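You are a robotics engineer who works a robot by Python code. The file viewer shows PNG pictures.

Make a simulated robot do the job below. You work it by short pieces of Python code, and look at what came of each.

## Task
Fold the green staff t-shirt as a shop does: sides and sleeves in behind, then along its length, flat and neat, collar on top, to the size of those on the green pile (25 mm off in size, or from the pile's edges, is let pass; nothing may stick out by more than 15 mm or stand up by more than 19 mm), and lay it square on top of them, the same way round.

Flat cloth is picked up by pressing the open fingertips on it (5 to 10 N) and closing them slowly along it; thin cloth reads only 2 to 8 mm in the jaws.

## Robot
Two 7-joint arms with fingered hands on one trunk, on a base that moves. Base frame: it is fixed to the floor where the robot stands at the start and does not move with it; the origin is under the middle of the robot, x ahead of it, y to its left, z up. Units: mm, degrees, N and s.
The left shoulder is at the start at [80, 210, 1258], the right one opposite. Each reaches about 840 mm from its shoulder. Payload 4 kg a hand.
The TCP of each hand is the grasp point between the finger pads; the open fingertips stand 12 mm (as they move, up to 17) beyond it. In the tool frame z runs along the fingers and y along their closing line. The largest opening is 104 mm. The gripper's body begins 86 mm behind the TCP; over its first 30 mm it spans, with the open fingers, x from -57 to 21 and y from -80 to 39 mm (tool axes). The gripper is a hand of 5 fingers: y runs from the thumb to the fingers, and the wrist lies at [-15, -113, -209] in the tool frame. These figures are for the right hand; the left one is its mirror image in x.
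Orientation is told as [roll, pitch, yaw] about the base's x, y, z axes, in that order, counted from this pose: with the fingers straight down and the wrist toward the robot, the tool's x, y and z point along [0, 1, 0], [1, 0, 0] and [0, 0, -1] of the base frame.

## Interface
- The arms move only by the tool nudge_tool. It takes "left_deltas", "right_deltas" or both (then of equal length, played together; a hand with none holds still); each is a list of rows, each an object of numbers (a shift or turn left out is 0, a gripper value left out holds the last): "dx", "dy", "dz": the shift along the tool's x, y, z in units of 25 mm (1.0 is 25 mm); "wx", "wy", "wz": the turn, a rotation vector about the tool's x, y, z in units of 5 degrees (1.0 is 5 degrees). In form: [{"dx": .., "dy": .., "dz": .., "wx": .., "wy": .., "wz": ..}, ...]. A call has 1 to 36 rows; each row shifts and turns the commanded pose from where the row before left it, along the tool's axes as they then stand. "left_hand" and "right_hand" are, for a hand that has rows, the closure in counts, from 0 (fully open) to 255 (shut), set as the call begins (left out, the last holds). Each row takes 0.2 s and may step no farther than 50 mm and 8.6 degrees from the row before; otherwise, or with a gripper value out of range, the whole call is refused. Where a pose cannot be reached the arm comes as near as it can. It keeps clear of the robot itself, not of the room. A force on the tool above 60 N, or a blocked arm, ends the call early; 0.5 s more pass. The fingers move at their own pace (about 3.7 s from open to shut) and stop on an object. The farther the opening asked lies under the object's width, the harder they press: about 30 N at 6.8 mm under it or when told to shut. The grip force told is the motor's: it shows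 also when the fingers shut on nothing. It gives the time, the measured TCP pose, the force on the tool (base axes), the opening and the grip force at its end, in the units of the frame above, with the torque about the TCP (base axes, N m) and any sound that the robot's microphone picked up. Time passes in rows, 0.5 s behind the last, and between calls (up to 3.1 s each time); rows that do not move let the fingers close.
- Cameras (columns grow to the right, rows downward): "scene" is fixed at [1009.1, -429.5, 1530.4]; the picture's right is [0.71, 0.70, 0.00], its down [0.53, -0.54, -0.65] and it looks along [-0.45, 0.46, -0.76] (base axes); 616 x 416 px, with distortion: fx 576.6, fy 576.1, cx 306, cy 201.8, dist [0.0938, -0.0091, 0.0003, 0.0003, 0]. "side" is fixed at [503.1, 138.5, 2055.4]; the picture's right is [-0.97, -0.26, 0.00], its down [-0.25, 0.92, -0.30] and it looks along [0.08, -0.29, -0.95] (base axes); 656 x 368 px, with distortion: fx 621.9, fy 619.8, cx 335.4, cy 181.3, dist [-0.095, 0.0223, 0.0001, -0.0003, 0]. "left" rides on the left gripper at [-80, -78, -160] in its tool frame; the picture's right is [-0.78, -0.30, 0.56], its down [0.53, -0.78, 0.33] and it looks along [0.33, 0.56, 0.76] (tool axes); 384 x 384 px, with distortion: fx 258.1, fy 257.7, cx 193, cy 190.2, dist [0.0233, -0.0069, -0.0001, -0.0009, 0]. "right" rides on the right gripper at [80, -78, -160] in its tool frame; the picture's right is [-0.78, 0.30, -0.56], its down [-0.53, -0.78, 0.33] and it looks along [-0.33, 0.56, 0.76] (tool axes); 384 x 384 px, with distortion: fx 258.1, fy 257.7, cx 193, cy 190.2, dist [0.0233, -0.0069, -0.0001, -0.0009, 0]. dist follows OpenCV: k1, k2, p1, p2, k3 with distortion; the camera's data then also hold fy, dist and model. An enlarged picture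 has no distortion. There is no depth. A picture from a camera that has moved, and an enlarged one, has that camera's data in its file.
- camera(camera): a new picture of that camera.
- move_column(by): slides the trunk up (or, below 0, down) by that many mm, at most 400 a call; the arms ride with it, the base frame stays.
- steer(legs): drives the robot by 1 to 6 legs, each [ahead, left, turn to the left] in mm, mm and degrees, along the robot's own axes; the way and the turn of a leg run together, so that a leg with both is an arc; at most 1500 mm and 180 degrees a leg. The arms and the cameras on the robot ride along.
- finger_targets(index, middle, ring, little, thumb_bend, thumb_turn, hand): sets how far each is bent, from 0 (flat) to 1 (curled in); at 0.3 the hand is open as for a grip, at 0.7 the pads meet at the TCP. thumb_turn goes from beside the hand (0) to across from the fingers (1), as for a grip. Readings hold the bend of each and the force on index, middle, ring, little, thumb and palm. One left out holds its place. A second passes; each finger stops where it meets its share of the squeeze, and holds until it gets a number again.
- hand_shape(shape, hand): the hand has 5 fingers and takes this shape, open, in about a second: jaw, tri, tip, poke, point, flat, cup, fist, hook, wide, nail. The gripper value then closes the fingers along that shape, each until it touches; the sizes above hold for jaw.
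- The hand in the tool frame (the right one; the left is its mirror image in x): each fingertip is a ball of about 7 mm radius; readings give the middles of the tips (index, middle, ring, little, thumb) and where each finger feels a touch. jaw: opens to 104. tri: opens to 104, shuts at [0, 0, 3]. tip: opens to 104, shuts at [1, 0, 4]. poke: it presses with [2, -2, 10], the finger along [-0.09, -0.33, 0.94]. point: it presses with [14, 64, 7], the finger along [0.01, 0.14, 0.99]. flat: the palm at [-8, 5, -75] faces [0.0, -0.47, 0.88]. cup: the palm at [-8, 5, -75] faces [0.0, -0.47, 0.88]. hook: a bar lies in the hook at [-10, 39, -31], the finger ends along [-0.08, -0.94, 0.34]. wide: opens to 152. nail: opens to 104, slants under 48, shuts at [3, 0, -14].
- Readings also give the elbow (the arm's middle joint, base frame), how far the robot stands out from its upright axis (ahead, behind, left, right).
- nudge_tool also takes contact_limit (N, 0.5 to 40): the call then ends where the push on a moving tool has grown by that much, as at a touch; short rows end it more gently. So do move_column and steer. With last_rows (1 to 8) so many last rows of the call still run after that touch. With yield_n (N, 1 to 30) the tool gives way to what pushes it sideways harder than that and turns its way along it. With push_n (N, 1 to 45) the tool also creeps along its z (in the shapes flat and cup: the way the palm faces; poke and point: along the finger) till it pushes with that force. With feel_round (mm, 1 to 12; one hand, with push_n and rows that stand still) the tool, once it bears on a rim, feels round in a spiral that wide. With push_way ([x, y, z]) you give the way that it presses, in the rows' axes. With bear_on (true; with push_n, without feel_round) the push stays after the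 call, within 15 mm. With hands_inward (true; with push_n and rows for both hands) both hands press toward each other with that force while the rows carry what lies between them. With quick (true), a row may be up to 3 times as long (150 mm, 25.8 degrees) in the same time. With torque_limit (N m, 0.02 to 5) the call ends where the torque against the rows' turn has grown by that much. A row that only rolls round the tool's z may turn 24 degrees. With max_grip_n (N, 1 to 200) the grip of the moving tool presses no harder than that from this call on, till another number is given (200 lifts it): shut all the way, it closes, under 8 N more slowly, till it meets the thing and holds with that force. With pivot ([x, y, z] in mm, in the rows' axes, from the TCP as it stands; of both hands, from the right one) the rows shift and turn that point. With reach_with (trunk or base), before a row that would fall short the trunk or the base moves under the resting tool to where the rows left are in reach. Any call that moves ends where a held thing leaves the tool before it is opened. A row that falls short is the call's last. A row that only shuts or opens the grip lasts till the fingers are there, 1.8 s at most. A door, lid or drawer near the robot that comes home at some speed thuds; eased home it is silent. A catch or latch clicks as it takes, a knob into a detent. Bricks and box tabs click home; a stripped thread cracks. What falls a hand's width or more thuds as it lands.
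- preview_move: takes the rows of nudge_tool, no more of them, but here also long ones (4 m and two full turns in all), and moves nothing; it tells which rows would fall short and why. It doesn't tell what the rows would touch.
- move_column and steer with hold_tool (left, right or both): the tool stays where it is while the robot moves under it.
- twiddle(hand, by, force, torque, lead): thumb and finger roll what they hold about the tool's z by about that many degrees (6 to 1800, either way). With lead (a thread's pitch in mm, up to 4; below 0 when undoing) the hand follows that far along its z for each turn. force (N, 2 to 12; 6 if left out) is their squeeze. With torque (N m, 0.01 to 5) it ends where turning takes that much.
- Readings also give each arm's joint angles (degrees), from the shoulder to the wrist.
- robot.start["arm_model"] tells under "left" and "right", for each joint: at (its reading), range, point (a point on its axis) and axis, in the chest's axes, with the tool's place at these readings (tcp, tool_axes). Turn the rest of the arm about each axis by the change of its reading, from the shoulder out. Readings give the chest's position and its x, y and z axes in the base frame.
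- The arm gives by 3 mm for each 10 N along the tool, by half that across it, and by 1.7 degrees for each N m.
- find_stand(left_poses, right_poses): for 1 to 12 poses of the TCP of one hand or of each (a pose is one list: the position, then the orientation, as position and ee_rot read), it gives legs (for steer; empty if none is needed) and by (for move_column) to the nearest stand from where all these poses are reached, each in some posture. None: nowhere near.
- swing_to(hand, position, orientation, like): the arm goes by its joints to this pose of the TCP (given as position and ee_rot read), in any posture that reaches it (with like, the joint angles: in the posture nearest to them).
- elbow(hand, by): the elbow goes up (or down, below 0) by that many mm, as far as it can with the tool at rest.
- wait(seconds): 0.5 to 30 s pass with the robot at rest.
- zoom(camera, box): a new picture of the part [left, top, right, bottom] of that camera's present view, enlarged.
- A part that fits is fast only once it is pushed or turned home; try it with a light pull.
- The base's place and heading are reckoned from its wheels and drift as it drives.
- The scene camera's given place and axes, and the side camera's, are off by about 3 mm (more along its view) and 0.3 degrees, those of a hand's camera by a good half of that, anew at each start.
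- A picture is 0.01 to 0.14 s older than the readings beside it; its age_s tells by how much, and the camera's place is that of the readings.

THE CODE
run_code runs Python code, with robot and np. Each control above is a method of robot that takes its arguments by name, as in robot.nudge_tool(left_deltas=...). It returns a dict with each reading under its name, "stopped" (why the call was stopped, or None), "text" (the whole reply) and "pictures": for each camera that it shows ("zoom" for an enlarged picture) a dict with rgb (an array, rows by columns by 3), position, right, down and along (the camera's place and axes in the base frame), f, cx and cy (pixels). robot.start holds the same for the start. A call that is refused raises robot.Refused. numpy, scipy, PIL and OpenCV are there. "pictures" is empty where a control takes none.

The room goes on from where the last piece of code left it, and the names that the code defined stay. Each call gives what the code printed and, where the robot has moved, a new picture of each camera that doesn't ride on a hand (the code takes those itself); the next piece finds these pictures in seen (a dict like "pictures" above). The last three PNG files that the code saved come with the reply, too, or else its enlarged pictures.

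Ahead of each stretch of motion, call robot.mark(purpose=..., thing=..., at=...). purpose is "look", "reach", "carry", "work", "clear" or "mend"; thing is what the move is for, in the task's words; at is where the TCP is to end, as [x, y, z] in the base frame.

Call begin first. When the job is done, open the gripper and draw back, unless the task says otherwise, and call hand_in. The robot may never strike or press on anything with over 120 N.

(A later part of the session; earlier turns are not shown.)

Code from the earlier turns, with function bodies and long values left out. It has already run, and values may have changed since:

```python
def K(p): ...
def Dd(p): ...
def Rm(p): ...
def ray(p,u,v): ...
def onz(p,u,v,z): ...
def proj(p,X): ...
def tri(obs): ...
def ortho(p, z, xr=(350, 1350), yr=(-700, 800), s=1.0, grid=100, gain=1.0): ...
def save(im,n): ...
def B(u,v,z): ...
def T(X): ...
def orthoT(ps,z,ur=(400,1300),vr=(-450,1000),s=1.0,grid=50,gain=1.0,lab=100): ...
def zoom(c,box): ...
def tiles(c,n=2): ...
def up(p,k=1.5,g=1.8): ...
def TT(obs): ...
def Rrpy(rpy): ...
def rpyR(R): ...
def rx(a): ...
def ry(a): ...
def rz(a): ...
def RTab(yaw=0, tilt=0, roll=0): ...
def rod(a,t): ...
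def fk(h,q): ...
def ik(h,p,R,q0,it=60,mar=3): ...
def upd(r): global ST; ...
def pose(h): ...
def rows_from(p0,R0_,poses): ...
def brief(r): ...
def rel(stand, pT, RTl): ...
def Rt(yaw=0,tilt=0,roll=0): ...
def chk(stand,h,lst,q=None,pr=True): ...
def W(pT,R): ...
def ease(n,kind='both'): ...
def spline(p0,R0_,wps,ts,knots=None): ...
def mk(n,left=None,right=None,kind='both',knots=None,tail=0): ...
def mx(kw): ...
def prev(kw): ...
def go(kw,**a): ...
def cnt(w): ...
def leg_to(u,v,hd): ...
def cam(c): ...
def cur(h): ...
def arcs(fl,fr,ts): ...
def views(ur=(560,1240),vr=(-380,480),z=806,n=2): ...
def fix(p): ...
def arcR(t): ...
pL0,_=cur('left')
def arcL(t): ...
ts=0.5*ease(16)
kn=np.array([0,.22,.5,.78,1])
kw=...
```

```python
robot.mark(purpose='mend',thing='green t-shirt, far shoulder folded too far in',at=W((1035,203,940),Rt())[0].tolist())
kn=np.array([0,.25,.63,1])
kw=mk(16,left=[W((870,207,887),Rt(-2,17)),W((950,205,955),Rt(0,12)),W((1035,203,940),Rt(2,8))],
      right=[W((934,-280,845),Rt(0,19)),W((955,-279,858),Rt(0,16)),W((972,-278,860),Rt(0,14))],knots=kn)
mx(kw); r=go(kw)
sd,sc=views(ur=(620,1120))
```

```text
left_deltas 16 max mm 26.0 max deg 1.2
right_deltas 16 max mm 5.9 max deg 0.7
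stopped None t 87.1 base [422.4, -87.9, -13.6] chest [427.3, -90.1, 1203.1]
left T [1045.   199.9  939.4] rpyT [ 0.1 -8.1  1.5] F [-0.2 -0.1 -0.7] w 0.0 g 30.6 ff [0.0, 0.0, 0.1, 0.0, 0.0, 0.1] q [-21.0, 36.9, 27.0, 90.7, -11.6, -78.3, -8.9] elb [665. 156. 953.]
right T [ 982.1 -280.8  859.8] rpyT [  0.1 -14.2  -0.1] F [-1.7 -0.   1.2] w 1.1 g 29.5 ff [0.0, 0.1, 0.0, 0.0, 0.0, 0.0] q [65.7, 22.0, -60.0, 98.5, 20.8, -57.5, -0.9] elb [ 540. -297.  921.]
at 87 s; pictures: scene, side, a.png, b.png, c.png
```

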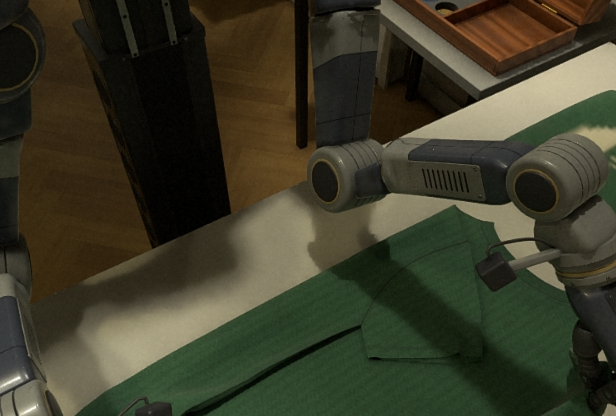

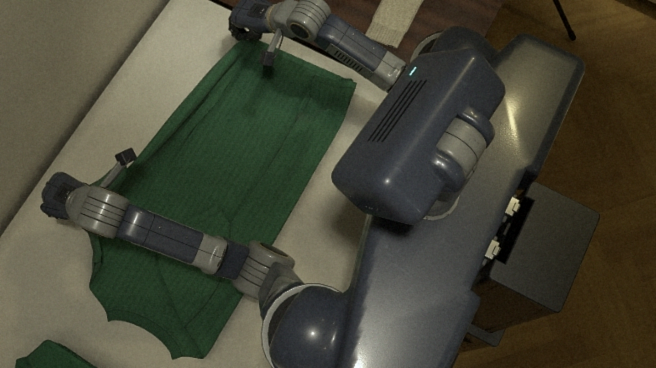

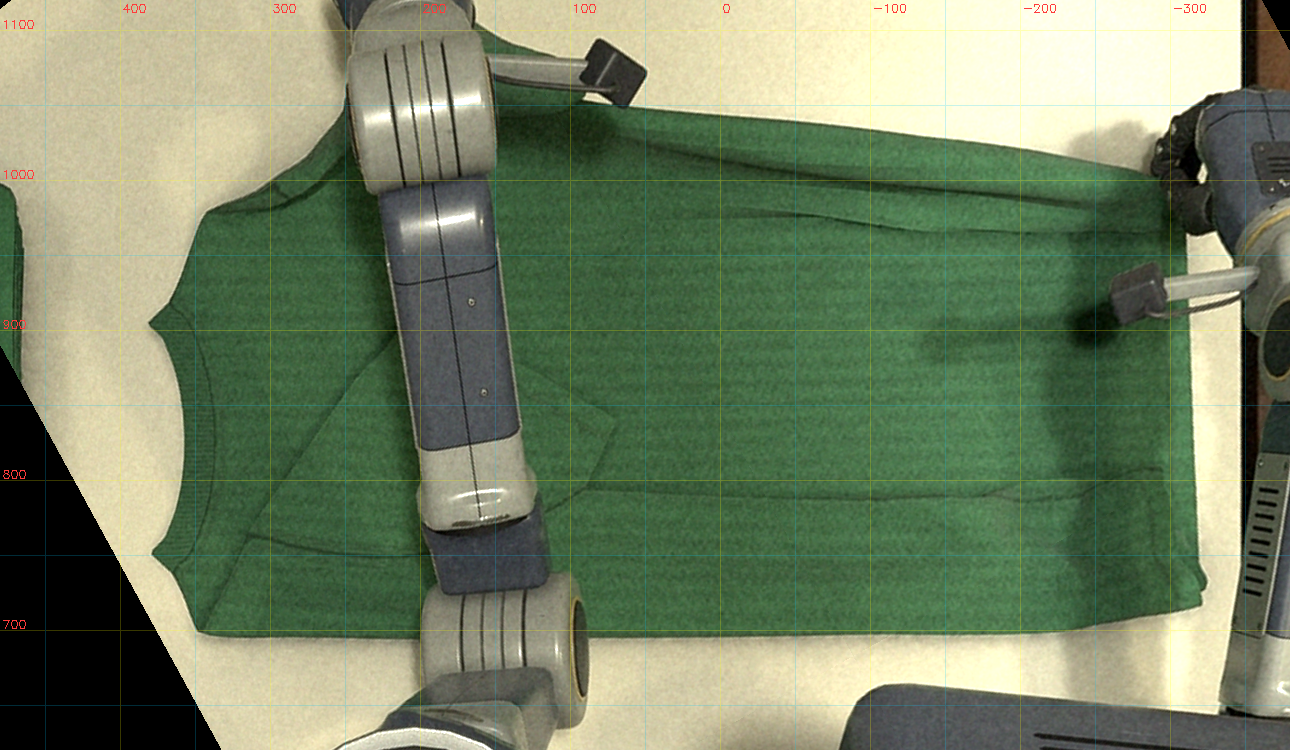

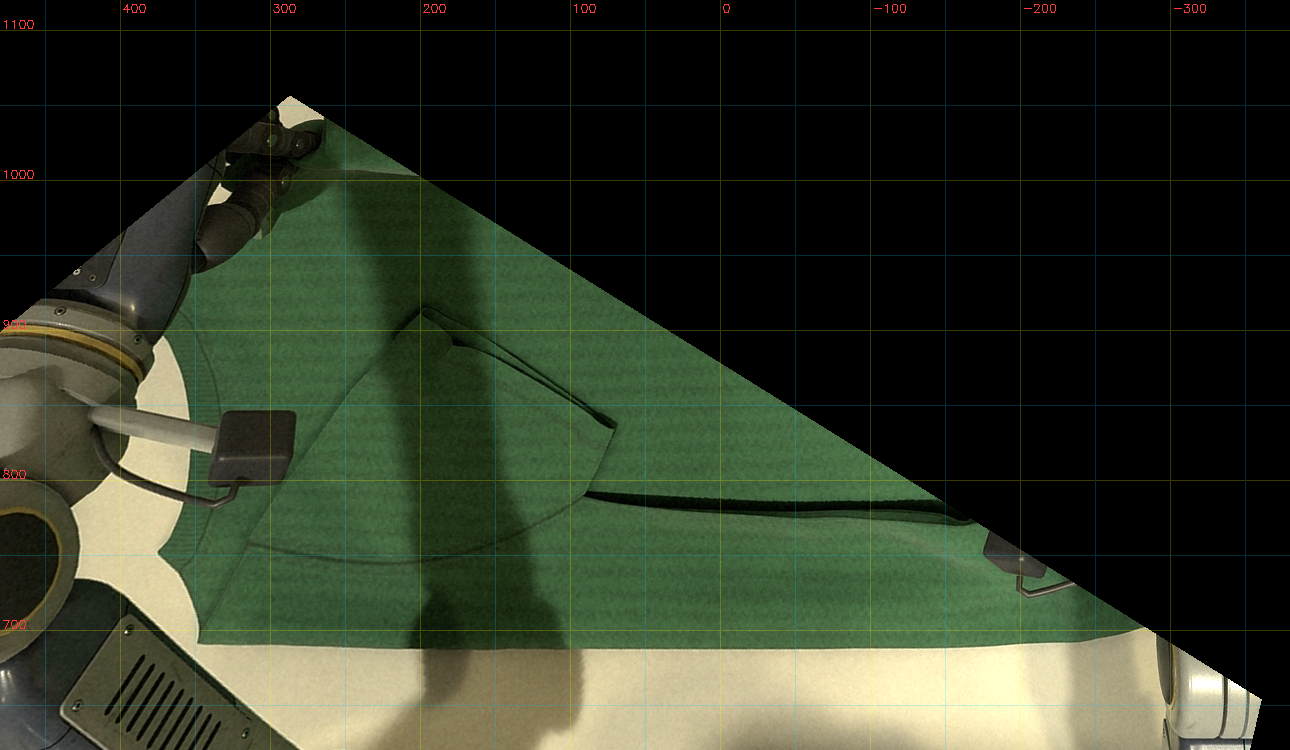

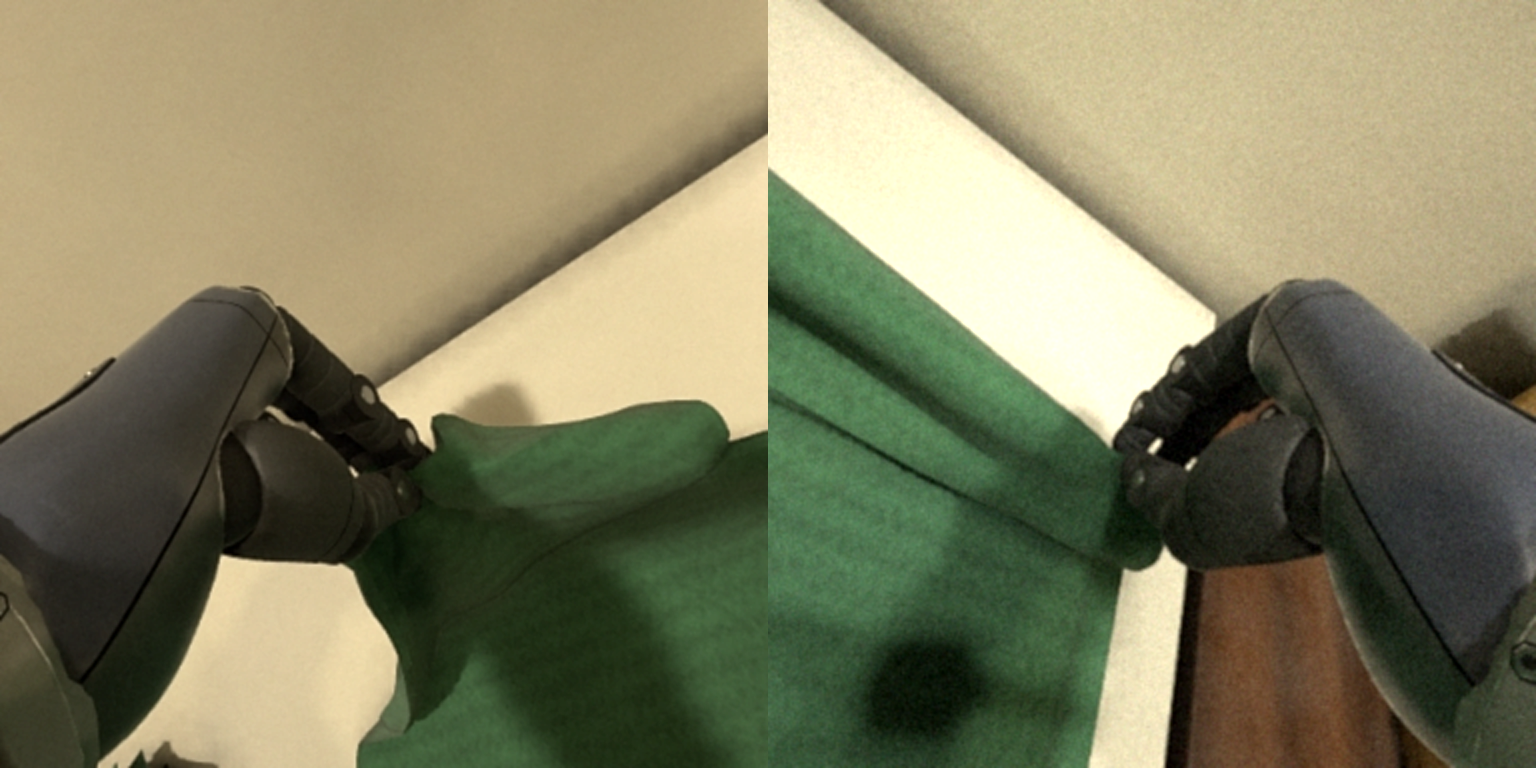

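```python
robot.mark(purpose='work',thing='green t-shirt, far side and sleeve',at=W((842,213,835),Rt())[0].tolist())
kn=np.array([0,.33,.75,1])
kw=mk(20,left=[W((962,212,925),Rt(0,12)),W((878,214,878),Rt(-2,17)),W((842,213,835),Rt(-3,20))],
      right=[W((958,-279,856),Rt(0,16)),W((935,-280,843),Rt(0,19)),W((922,-280,826),Rt(0,21))],knots=kn)
mx(kw); r=go(kw)
sd,sc=views(ur=(620,1080))
```

```text
left_deltas 20 max mm 16.2 max deg 0.9
right_deltas 20 max mm 4.5 max deg 0.5
stopped None t 91.9 base [422.4, -87.9, -13.6] chest [426.0, -89.1, 1203.0]
left T [851.6 210.  835.3] rpyT [ -0.4 -19.9  -2.7] F [0.8 0.5 0.4] w 0.0 g 30.1 ff [0.1, 0.1, 0.0, 0.0, 0.0, 0.0] q [-27.9, -25.3, 21.8, 120.3, 1.2, -40.0, 9.9] elb [382. 285. 940.]
right T [ 932.4 -281.5  825.9] rpyT [ -0.3 -21.   -0. ] F [-1.5 -1.2  2.2] w 1.1 g 30.1 ff [0.1, 0.1, 0.0, 0.1, 0.1, 0.1] q [83.1, -5.2, -56.8, 103.7, 25.7, -49.9, -35.9] elb [ 493. -161.  905.]
at 92 s; pictures: scene, side, a.png, b.png, c.png
```

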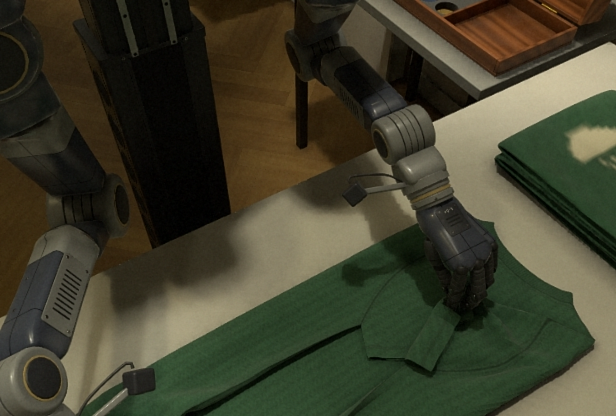

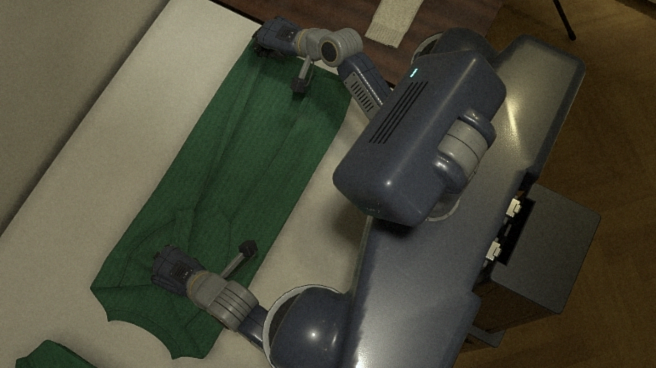

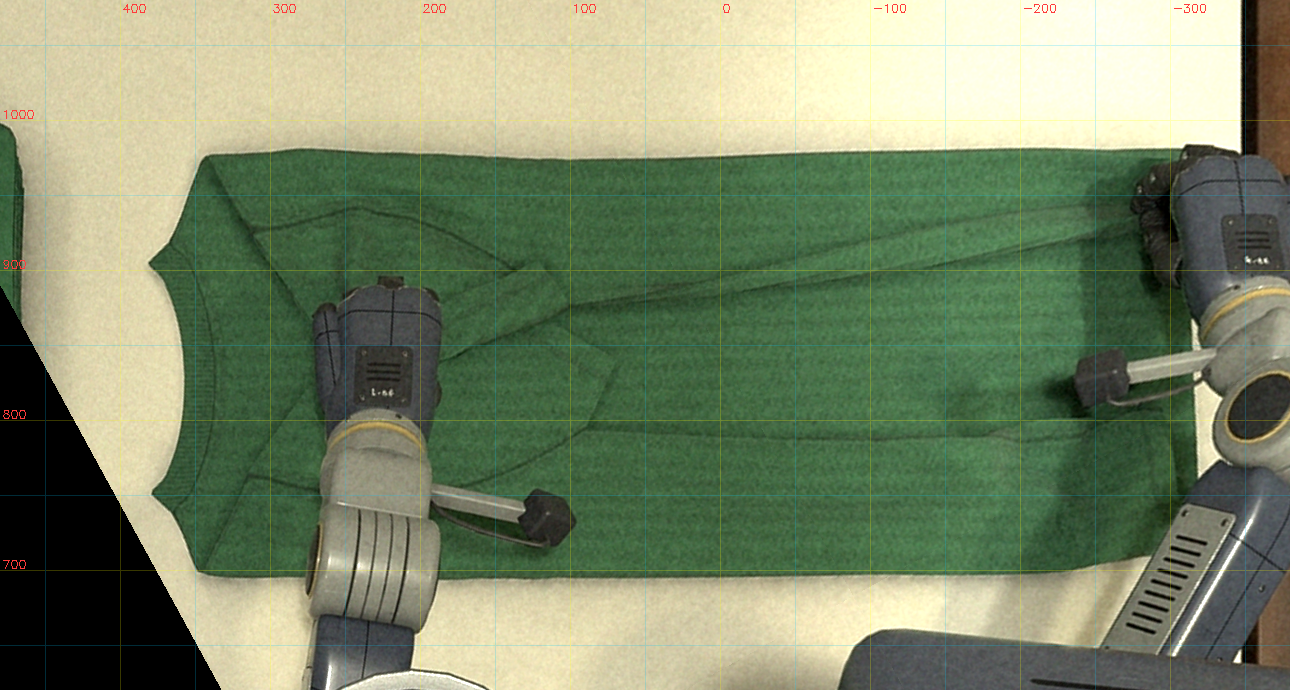

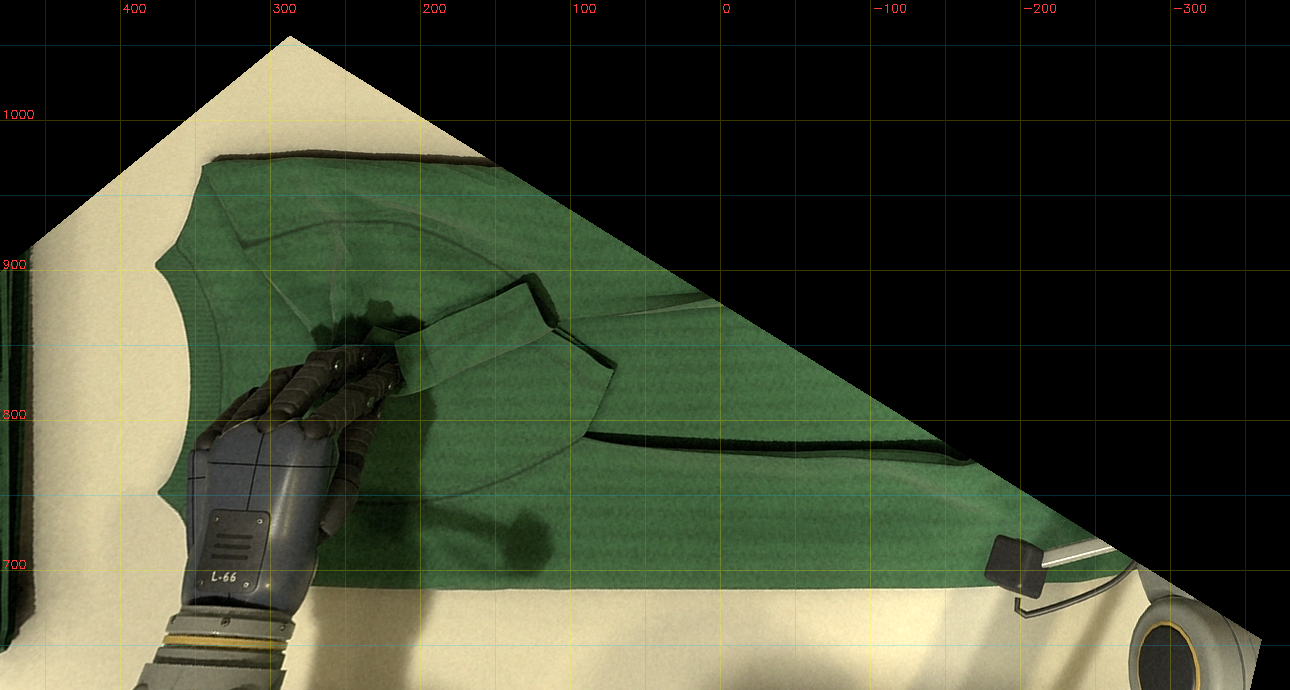

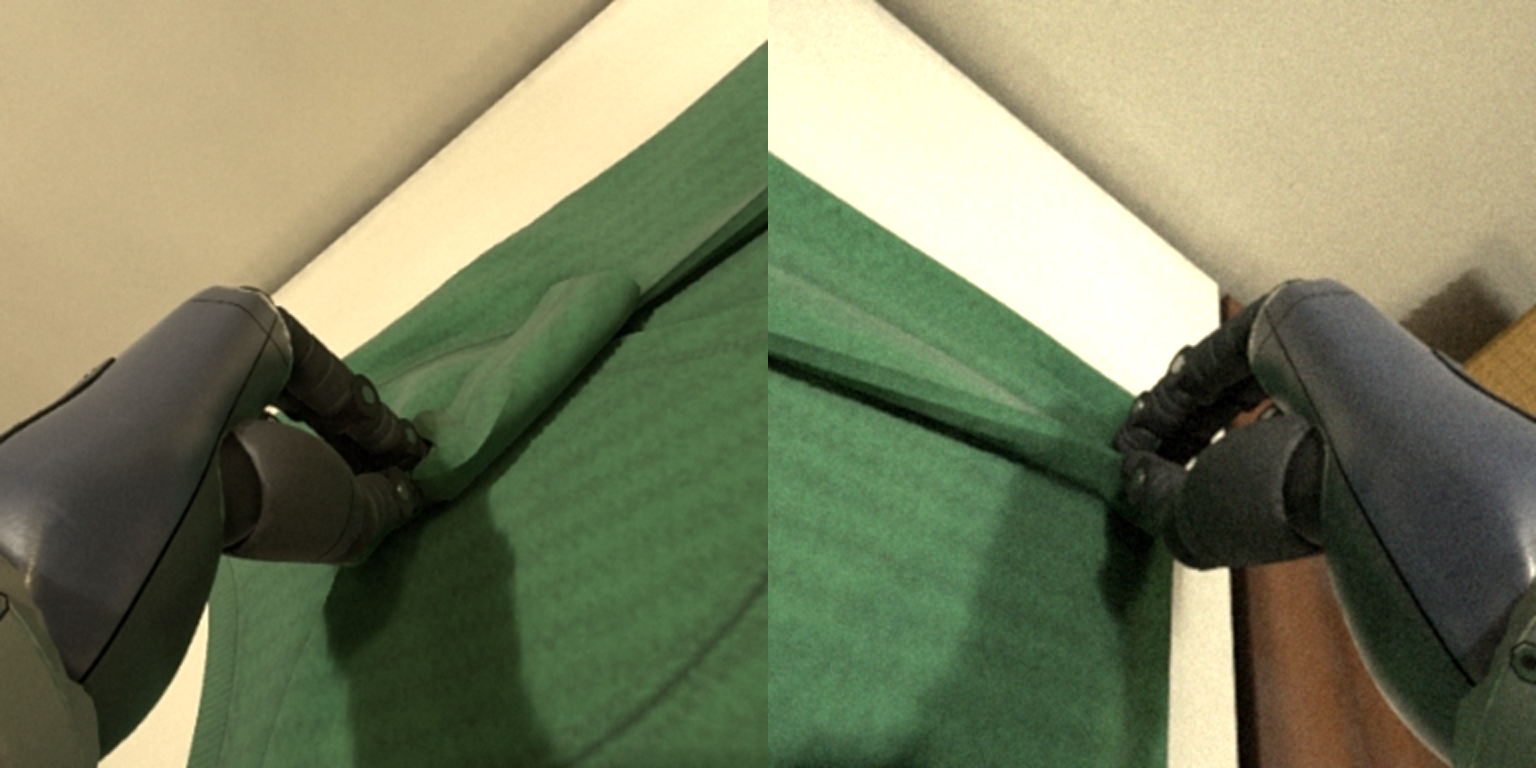

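```python
r=go(mk(3,left=[W((833,213,833),Rt(-3,18))],right=[W((917,-280,825),Rt(0,19))]))
robot.mark(purpose='clear',thing='green t-shirt, far side',at=W((765,210,868),Rt())[0].tolist())
kn=np.array([0,9,16,20])/20
kw=mk(20,left=[W((808,213,831),Rt(-3,5)),W((755,210,828),Rt(-3,0)),W((752,210,868),Rt(-3,8))],
      right=[W((892,-280,823),Rt(0,5)),W((850,-280,821),Rt(0,-1)),W((835,-275,875),Rt(0,5))],kind='lin',knots=kn)
prev(kw)
r=go(kw,left_hand=cnt(50),right_hand=cnt(50))
sd,sc=views(ur=(620,1080))
```

```text
stopped None t 92.9 base [422.4, -87.9, -13.6] chest [426.0, -89.1, 1203.4]
left T [843.3 211.  833.4] rpyT [  0.  -18.   -2.8] F [ 1.5 -0.8  0.7] w 0.0 g 30.0 ff [0.0, 0.0, 0.1, 0.0, 0.0, 0.0] q [-29.7, -26.2, 22.8, 121.3, 0.8, -42.3, 11.0] elb [380. 291. 942.]
right T [ 926.4 -281.7  825.5] rpyT [  0.3 -19.1  -0.3] F [-1.7  1.2  3.3] w 1.1 g 30.2 ff [0.0, 0.1, 0.0, 0.0, 0.0, 0.0] q [83.1, -4.7, -56.8, 104.4, 24.7, -52.6, -34.0] elb [ 492. -164.  905.]
left_deltas 20 max mm 14.0 max deg 2.0
right_deltas 20 max mm 19.2 max deg 1.6
every row is in reach
left fingertips at the last pose, as now bent (base frame): [[790.0, 16.0, 864.0], [799.0, 31.0, 863.0], [797.0, 50.0, 868.0], [801.0, 65.0, 881.0], [786.0, 28.0, 864.0]]
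right fingertips at the last pose, as now bent (base frame): [[769.0, -465.0, 871.0], [762.0, -481.0, 872.0], [753.0, -497.0, 874.0], [749.0, -510.0, 887.0], [757.0, -468.0, 876.0]]
stopped None t 97.3 base [422.4, -87.9, -13.6] chest [425.4, -88.9, 1203.5]
left T [762.1 208.6 867.2] rpyT [-0.  -7.9 -3.1] F [ 0.1 -0.2 -0.8] w 49.6 g 0.1 ff [0.0, 0.1, 0.1, 0.0, 0.1, 0.1] q [-27.9, -35.2, 19.8, 137.5, 2.4, -59.6, 12.7] elb [344. 305. 969.]
right T [ 845.  -277.4  875.2] rpyT [ 0.  -5.   0.1] F [-1.4  0.1  1.5] w 50.0 g 0.1 ff [0.1, 0.0, 0.0, 0.0, 0.0, 0.0] q [85.6, -2.4, -58.7, 121.8, 16.3, -82.5, -24.3] elb [ 495. -175.  904.]
at 97 s; pictures: scene, side, a.png, b.png, c.png
```

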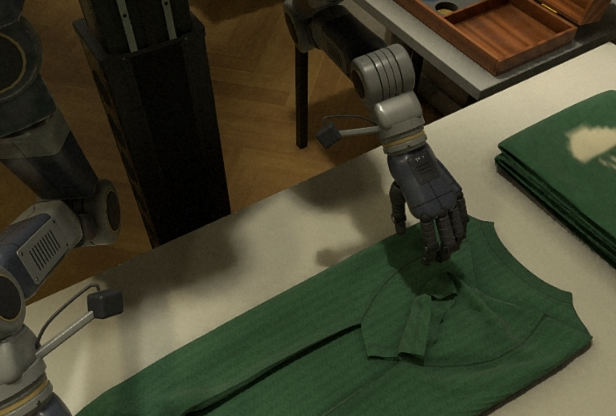

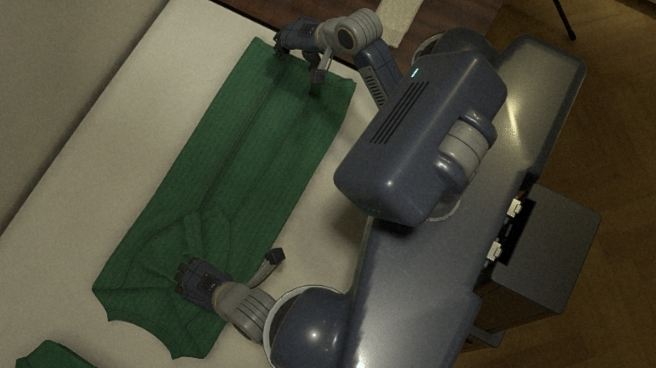

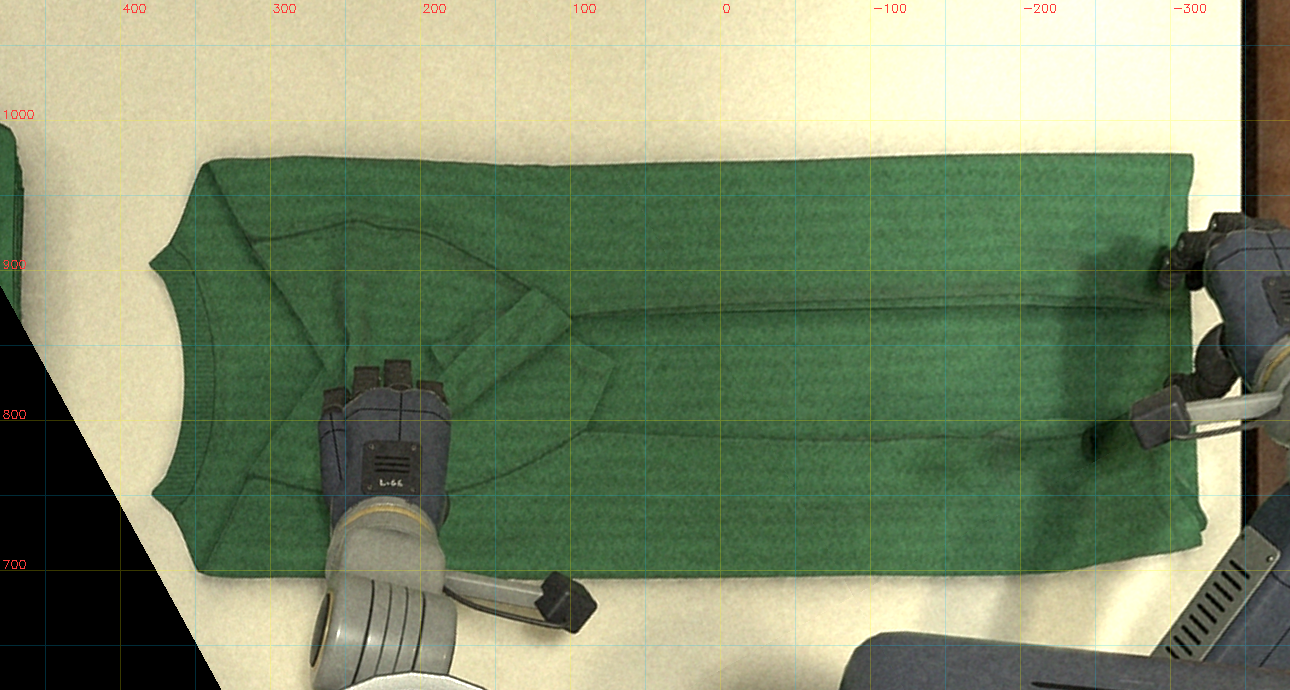

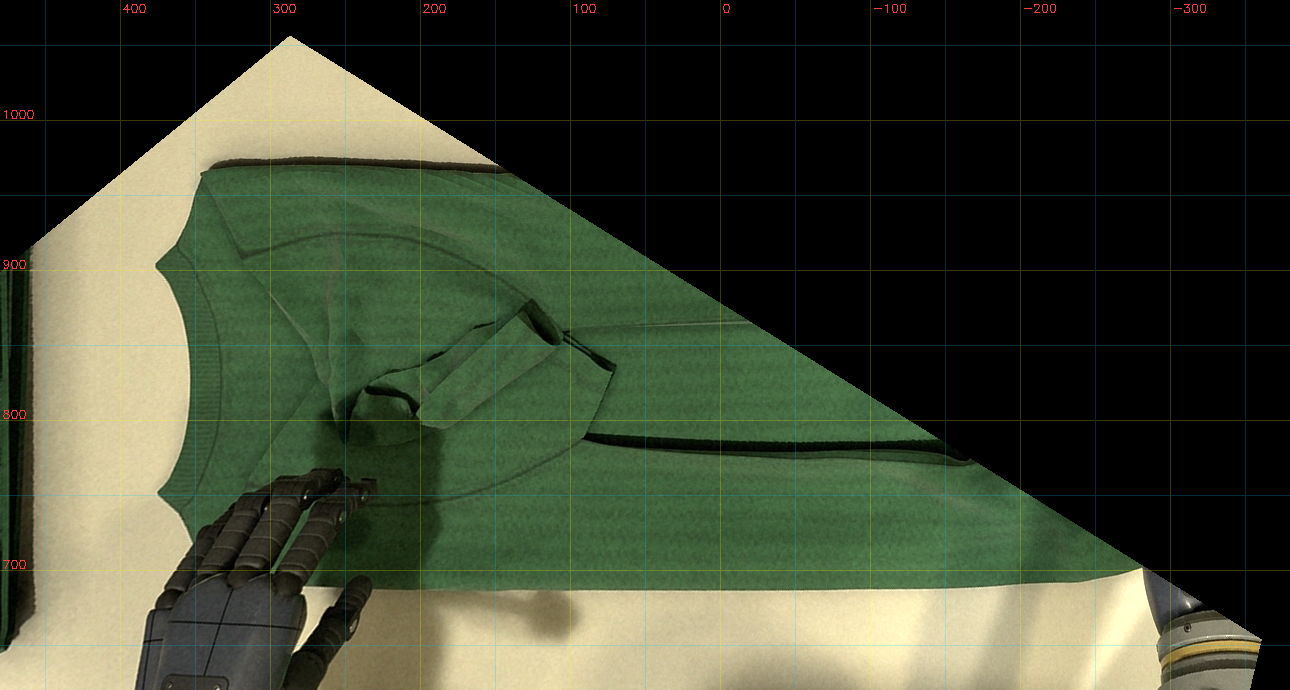

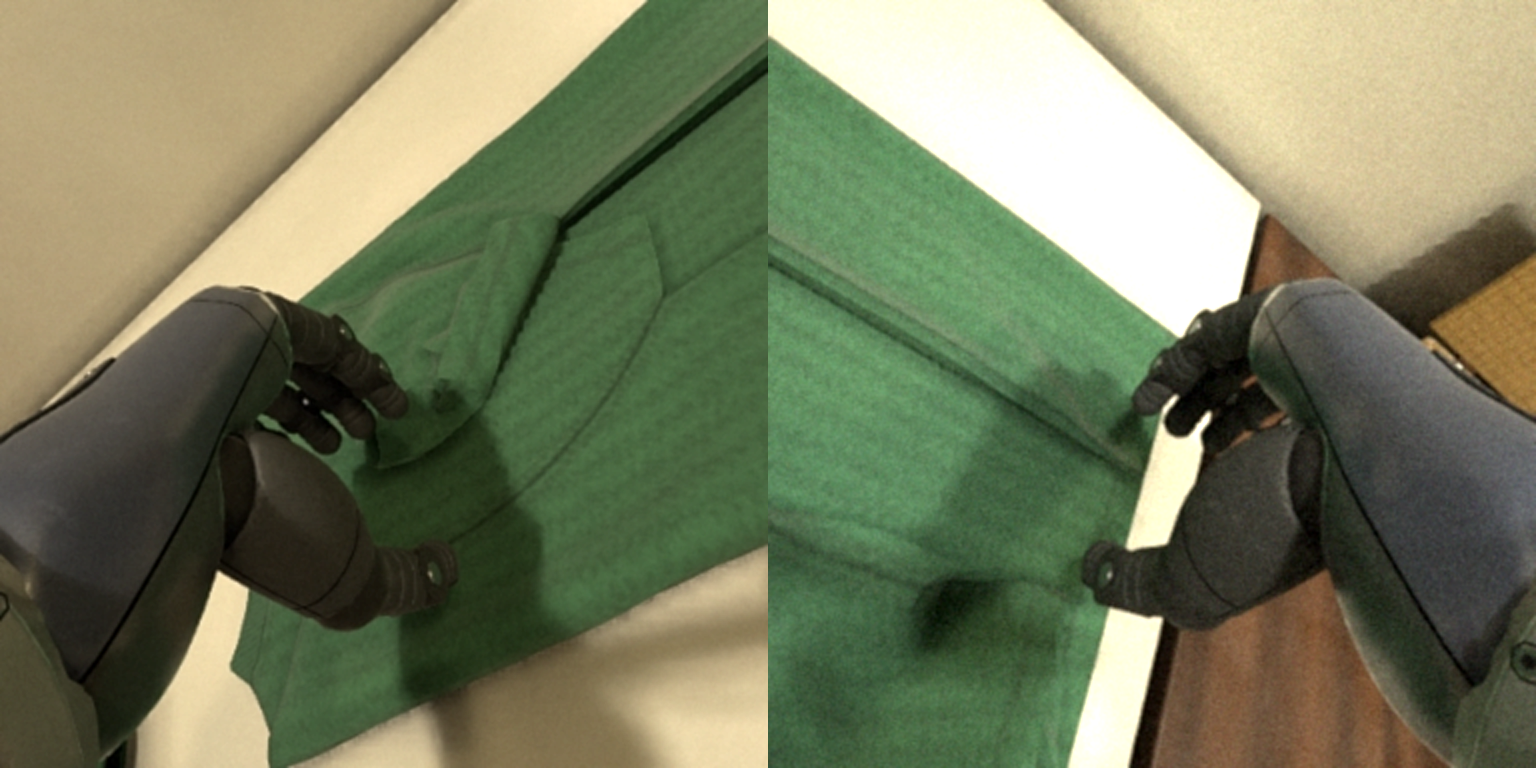

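```python
za1=zoom('scene',[370,270,500,385]); zb1=fix(zoom('left',[160,85,310,245])); zc1=zoom('side',[140,190,250,290])
save(up(za1,2,2.8),'a.png'); save(up(zb1,2.5,2.0),'b.png'); save(up(zc1,2,3),'c.png')
```

```text
at 97 s; pictures: a.png, b.png, c.png
```

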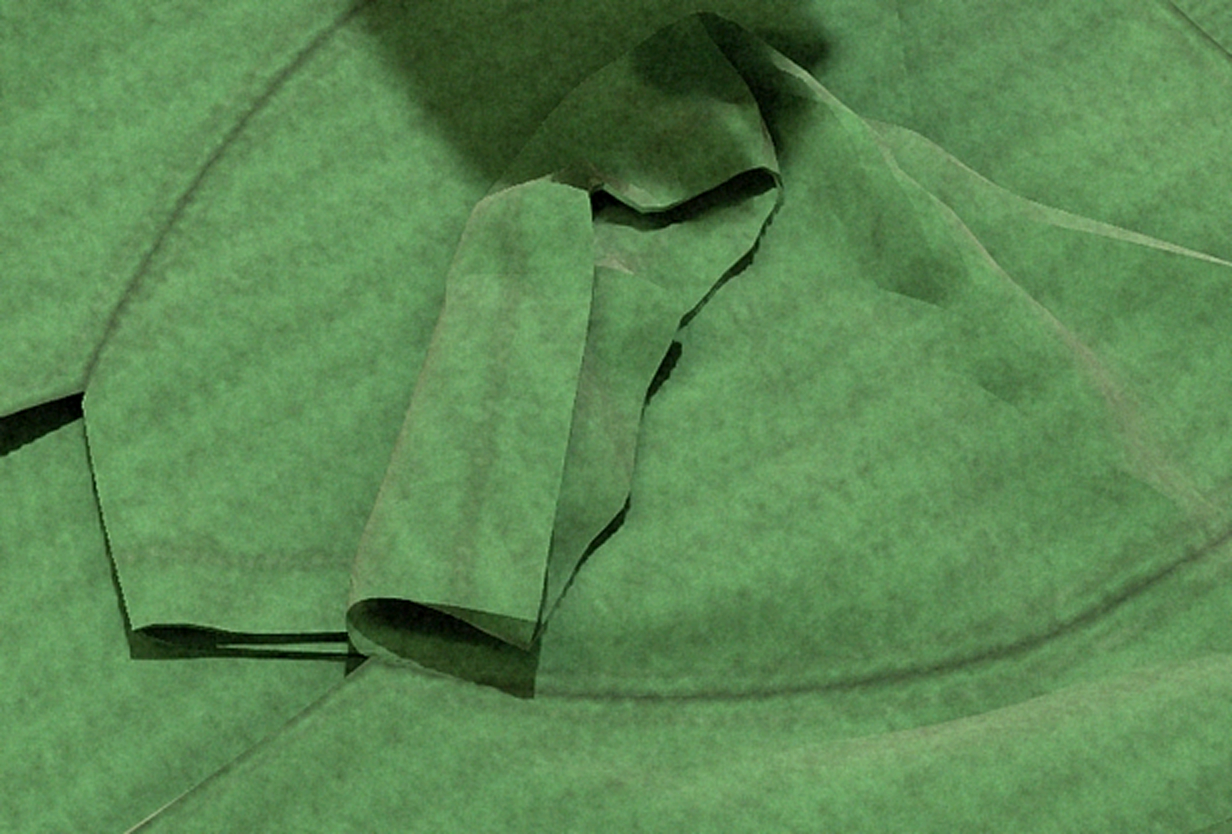

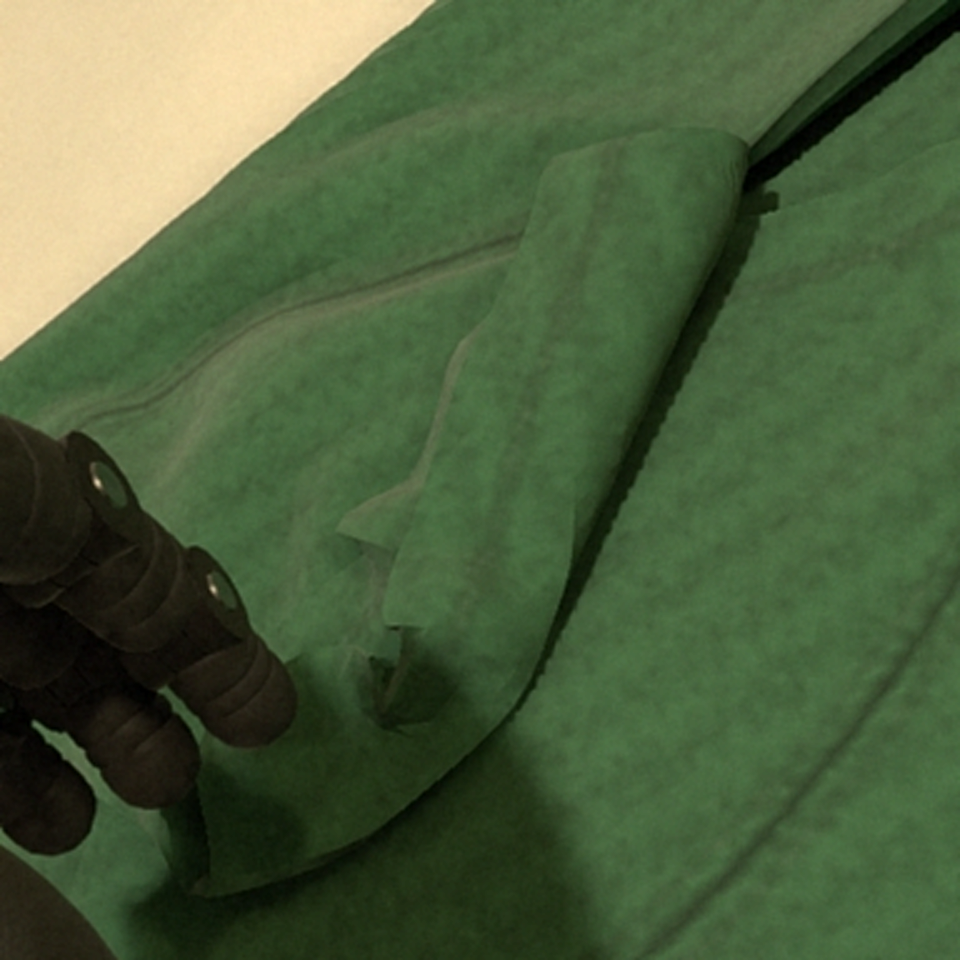

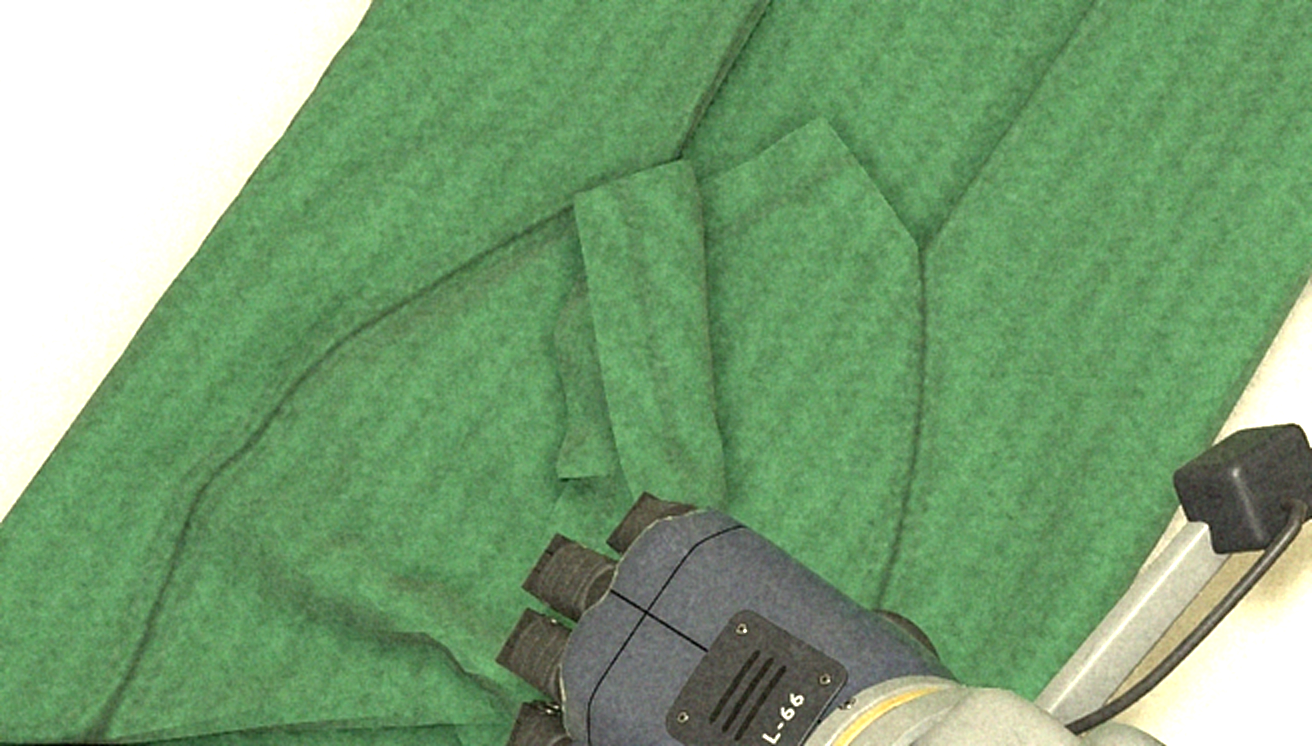

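```python
print('cuff corner top',TT([(za1,535/2,621/2),(zb1,553/2.5,157/2.5),(zc1,574/2,196/2)]))
print('cuff top ply end',TT([(za1,590/2,193/2),(zb1,384/2.5,625/2.5)]))
print('near sleeve corner',TT([(za1,133/2,629/2),(zc1,824/2,119/2)]))
print('near armpit',TT([(za1,84/2,393/2),(zc1,921/2,251/2)]))
print('tip',TT([(za1,779/2,178/2),(zb1,207/2.5,740/2.5)]))
print('roll end',TT([(za1,700/2,12/2),(zb1,200/2.5,890/2.5)]))
save(orthoT([za1],822,ur=(740,940),vr=(60,300),s=4,gain=2.8,grid=20,lab=20),'a.png')
save(orthoT([zb1],822,ur=(740,940),vr=(60,300),s=4,gain=2.2,grid=20,lab=20),'b.png')
```

```text
cuff corner top (array([878.2, 125.9, 830.8]), [1.0, 0.4, 0.9])
cuff top ply end (array([813.7, 191.9, 828.2]), [0.3, 0.3])
near sleeve corner (array([835.3,  70.8, 812.3]), [1.0, 1.0])
near armpit (array([791.3,  90.6, 812.6]), [0.6, 0.6])
tip (array([825.9, 233.4, 816.5]), [1.8, 1.8])
roll end (array([791.9, 239.5, 825.8]), [1.1, 1.1])
at 97 s; pictures: a.png, b.png
```

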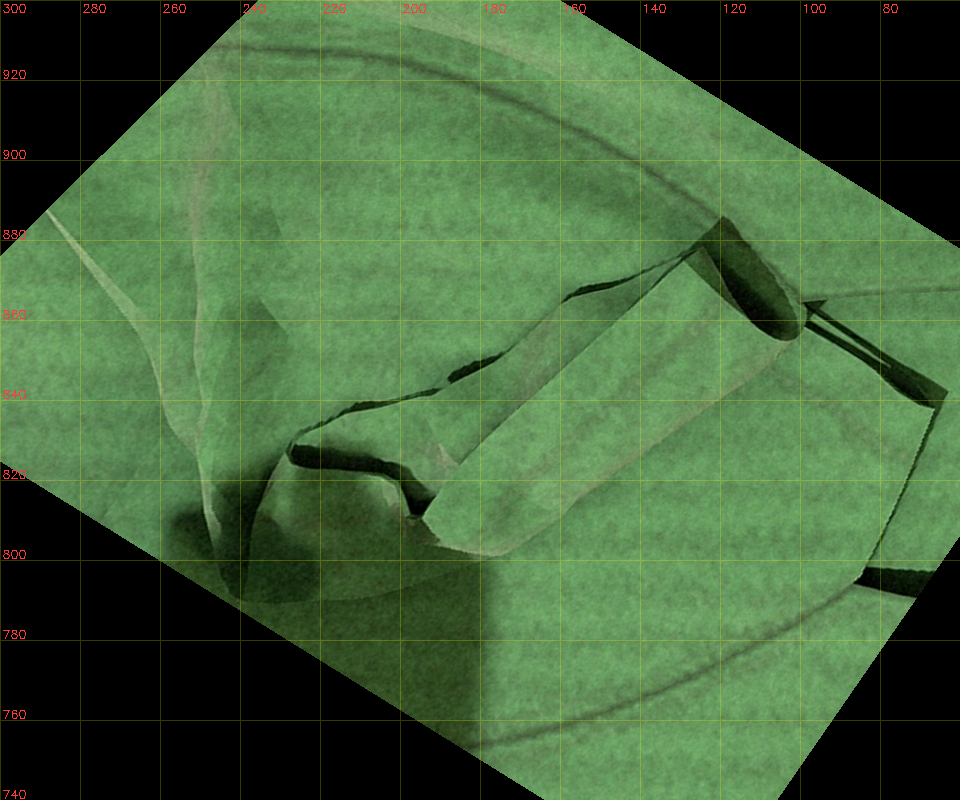

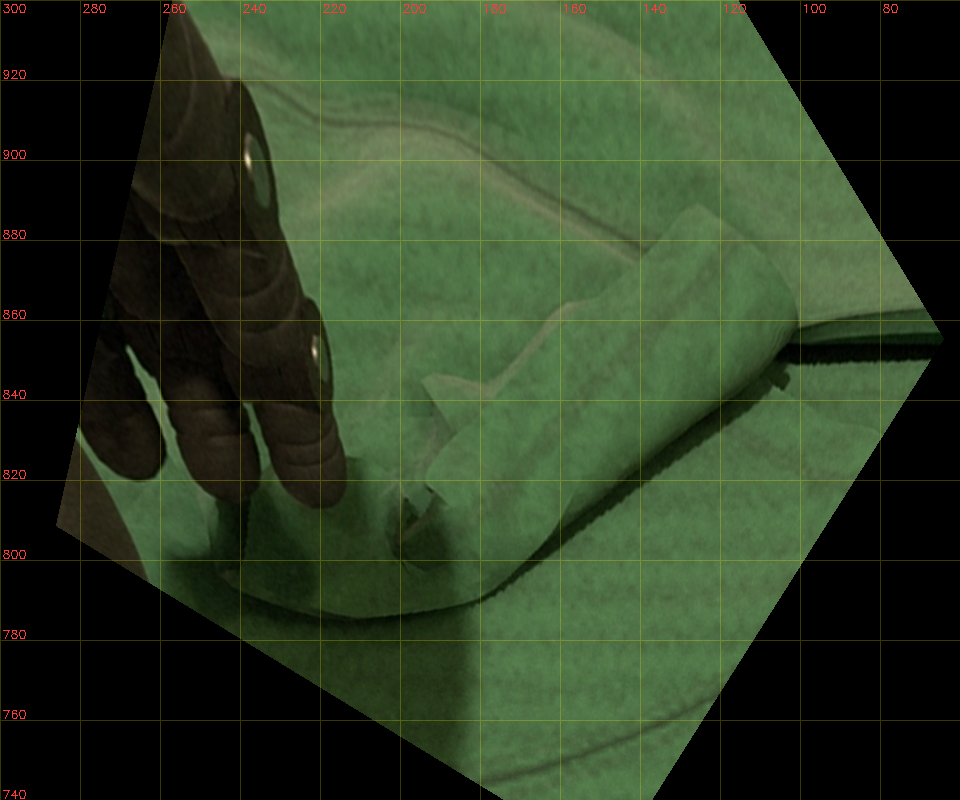

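```python
robot.mark(purpose='mend',thing='green t-shirt, rolled-back cuff',at=W((748,140,862),Rt())[0].tolist())
kn=np.array([0,7,10,22,25])/25
kw=mk(25,left=[W((838,190,858),Rt(26,-9)),W((840,190,834),Rt(28,-10)),W((748,141,833),Rt(28,-10)),W((742,138,865),Rt(28,-8))],kind='lin',knots=kn)
prev(kw); r=go(kw)
za1=zoom('scene',[340,240,500,385]); save(up(za1,2,2.8),'a.png')
save(orthoT(tiles('side',2),808,ur=(620,1080),vr=(-380,480),s=1.5,gain=1.9),'b.png')
save(up(cam('left'),2,1.8),'c.png')
```

```text
left_deltas 25 max mm 20.2 max deg 4.8
every row is in reach
left fingertips at the last pose, as now bent (base frame): [[794.0, -43.0, 857.0], [790.0, -26.0, 857.0], [788.0, -10.0, 861.0], [787.0, 6.0, 872.0], [731.0, -53.0, 867.0]]
stopped None t 102.7 base [422.4, -87.9, -13.6] chest [426.0, -89.6, 1203.5]
left T [751.5 135.9 865.3] rpyT [ 0.1  7.9 28.2] F [ 1.6 -0.7  0.2] w 49.6 g 0.1 ff [0.0, 0.0, 0.1, 0.0, 0.0, 0.0] q [-39.9, -5.0, 3.5, 128.4, -27.3, -108.0, 52.5] elb [477. 252. 907.]
right T [ 845.  -277.2  874.8] rpyT [ 0.1 -4.9  0.1] F [-0.7  0.8  1. ] w 50.0 g 0.1 ff [0.0, 0.1, 0.0, 0.0, 0.0, 0.0] q [85.7, -2.6, -58.6, 121.9, 16.2, -82.6, -24.4] elb [ 495. -174.  904.]
at 103 s; pictures: scene, side, a.png, b.png, c.png
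```

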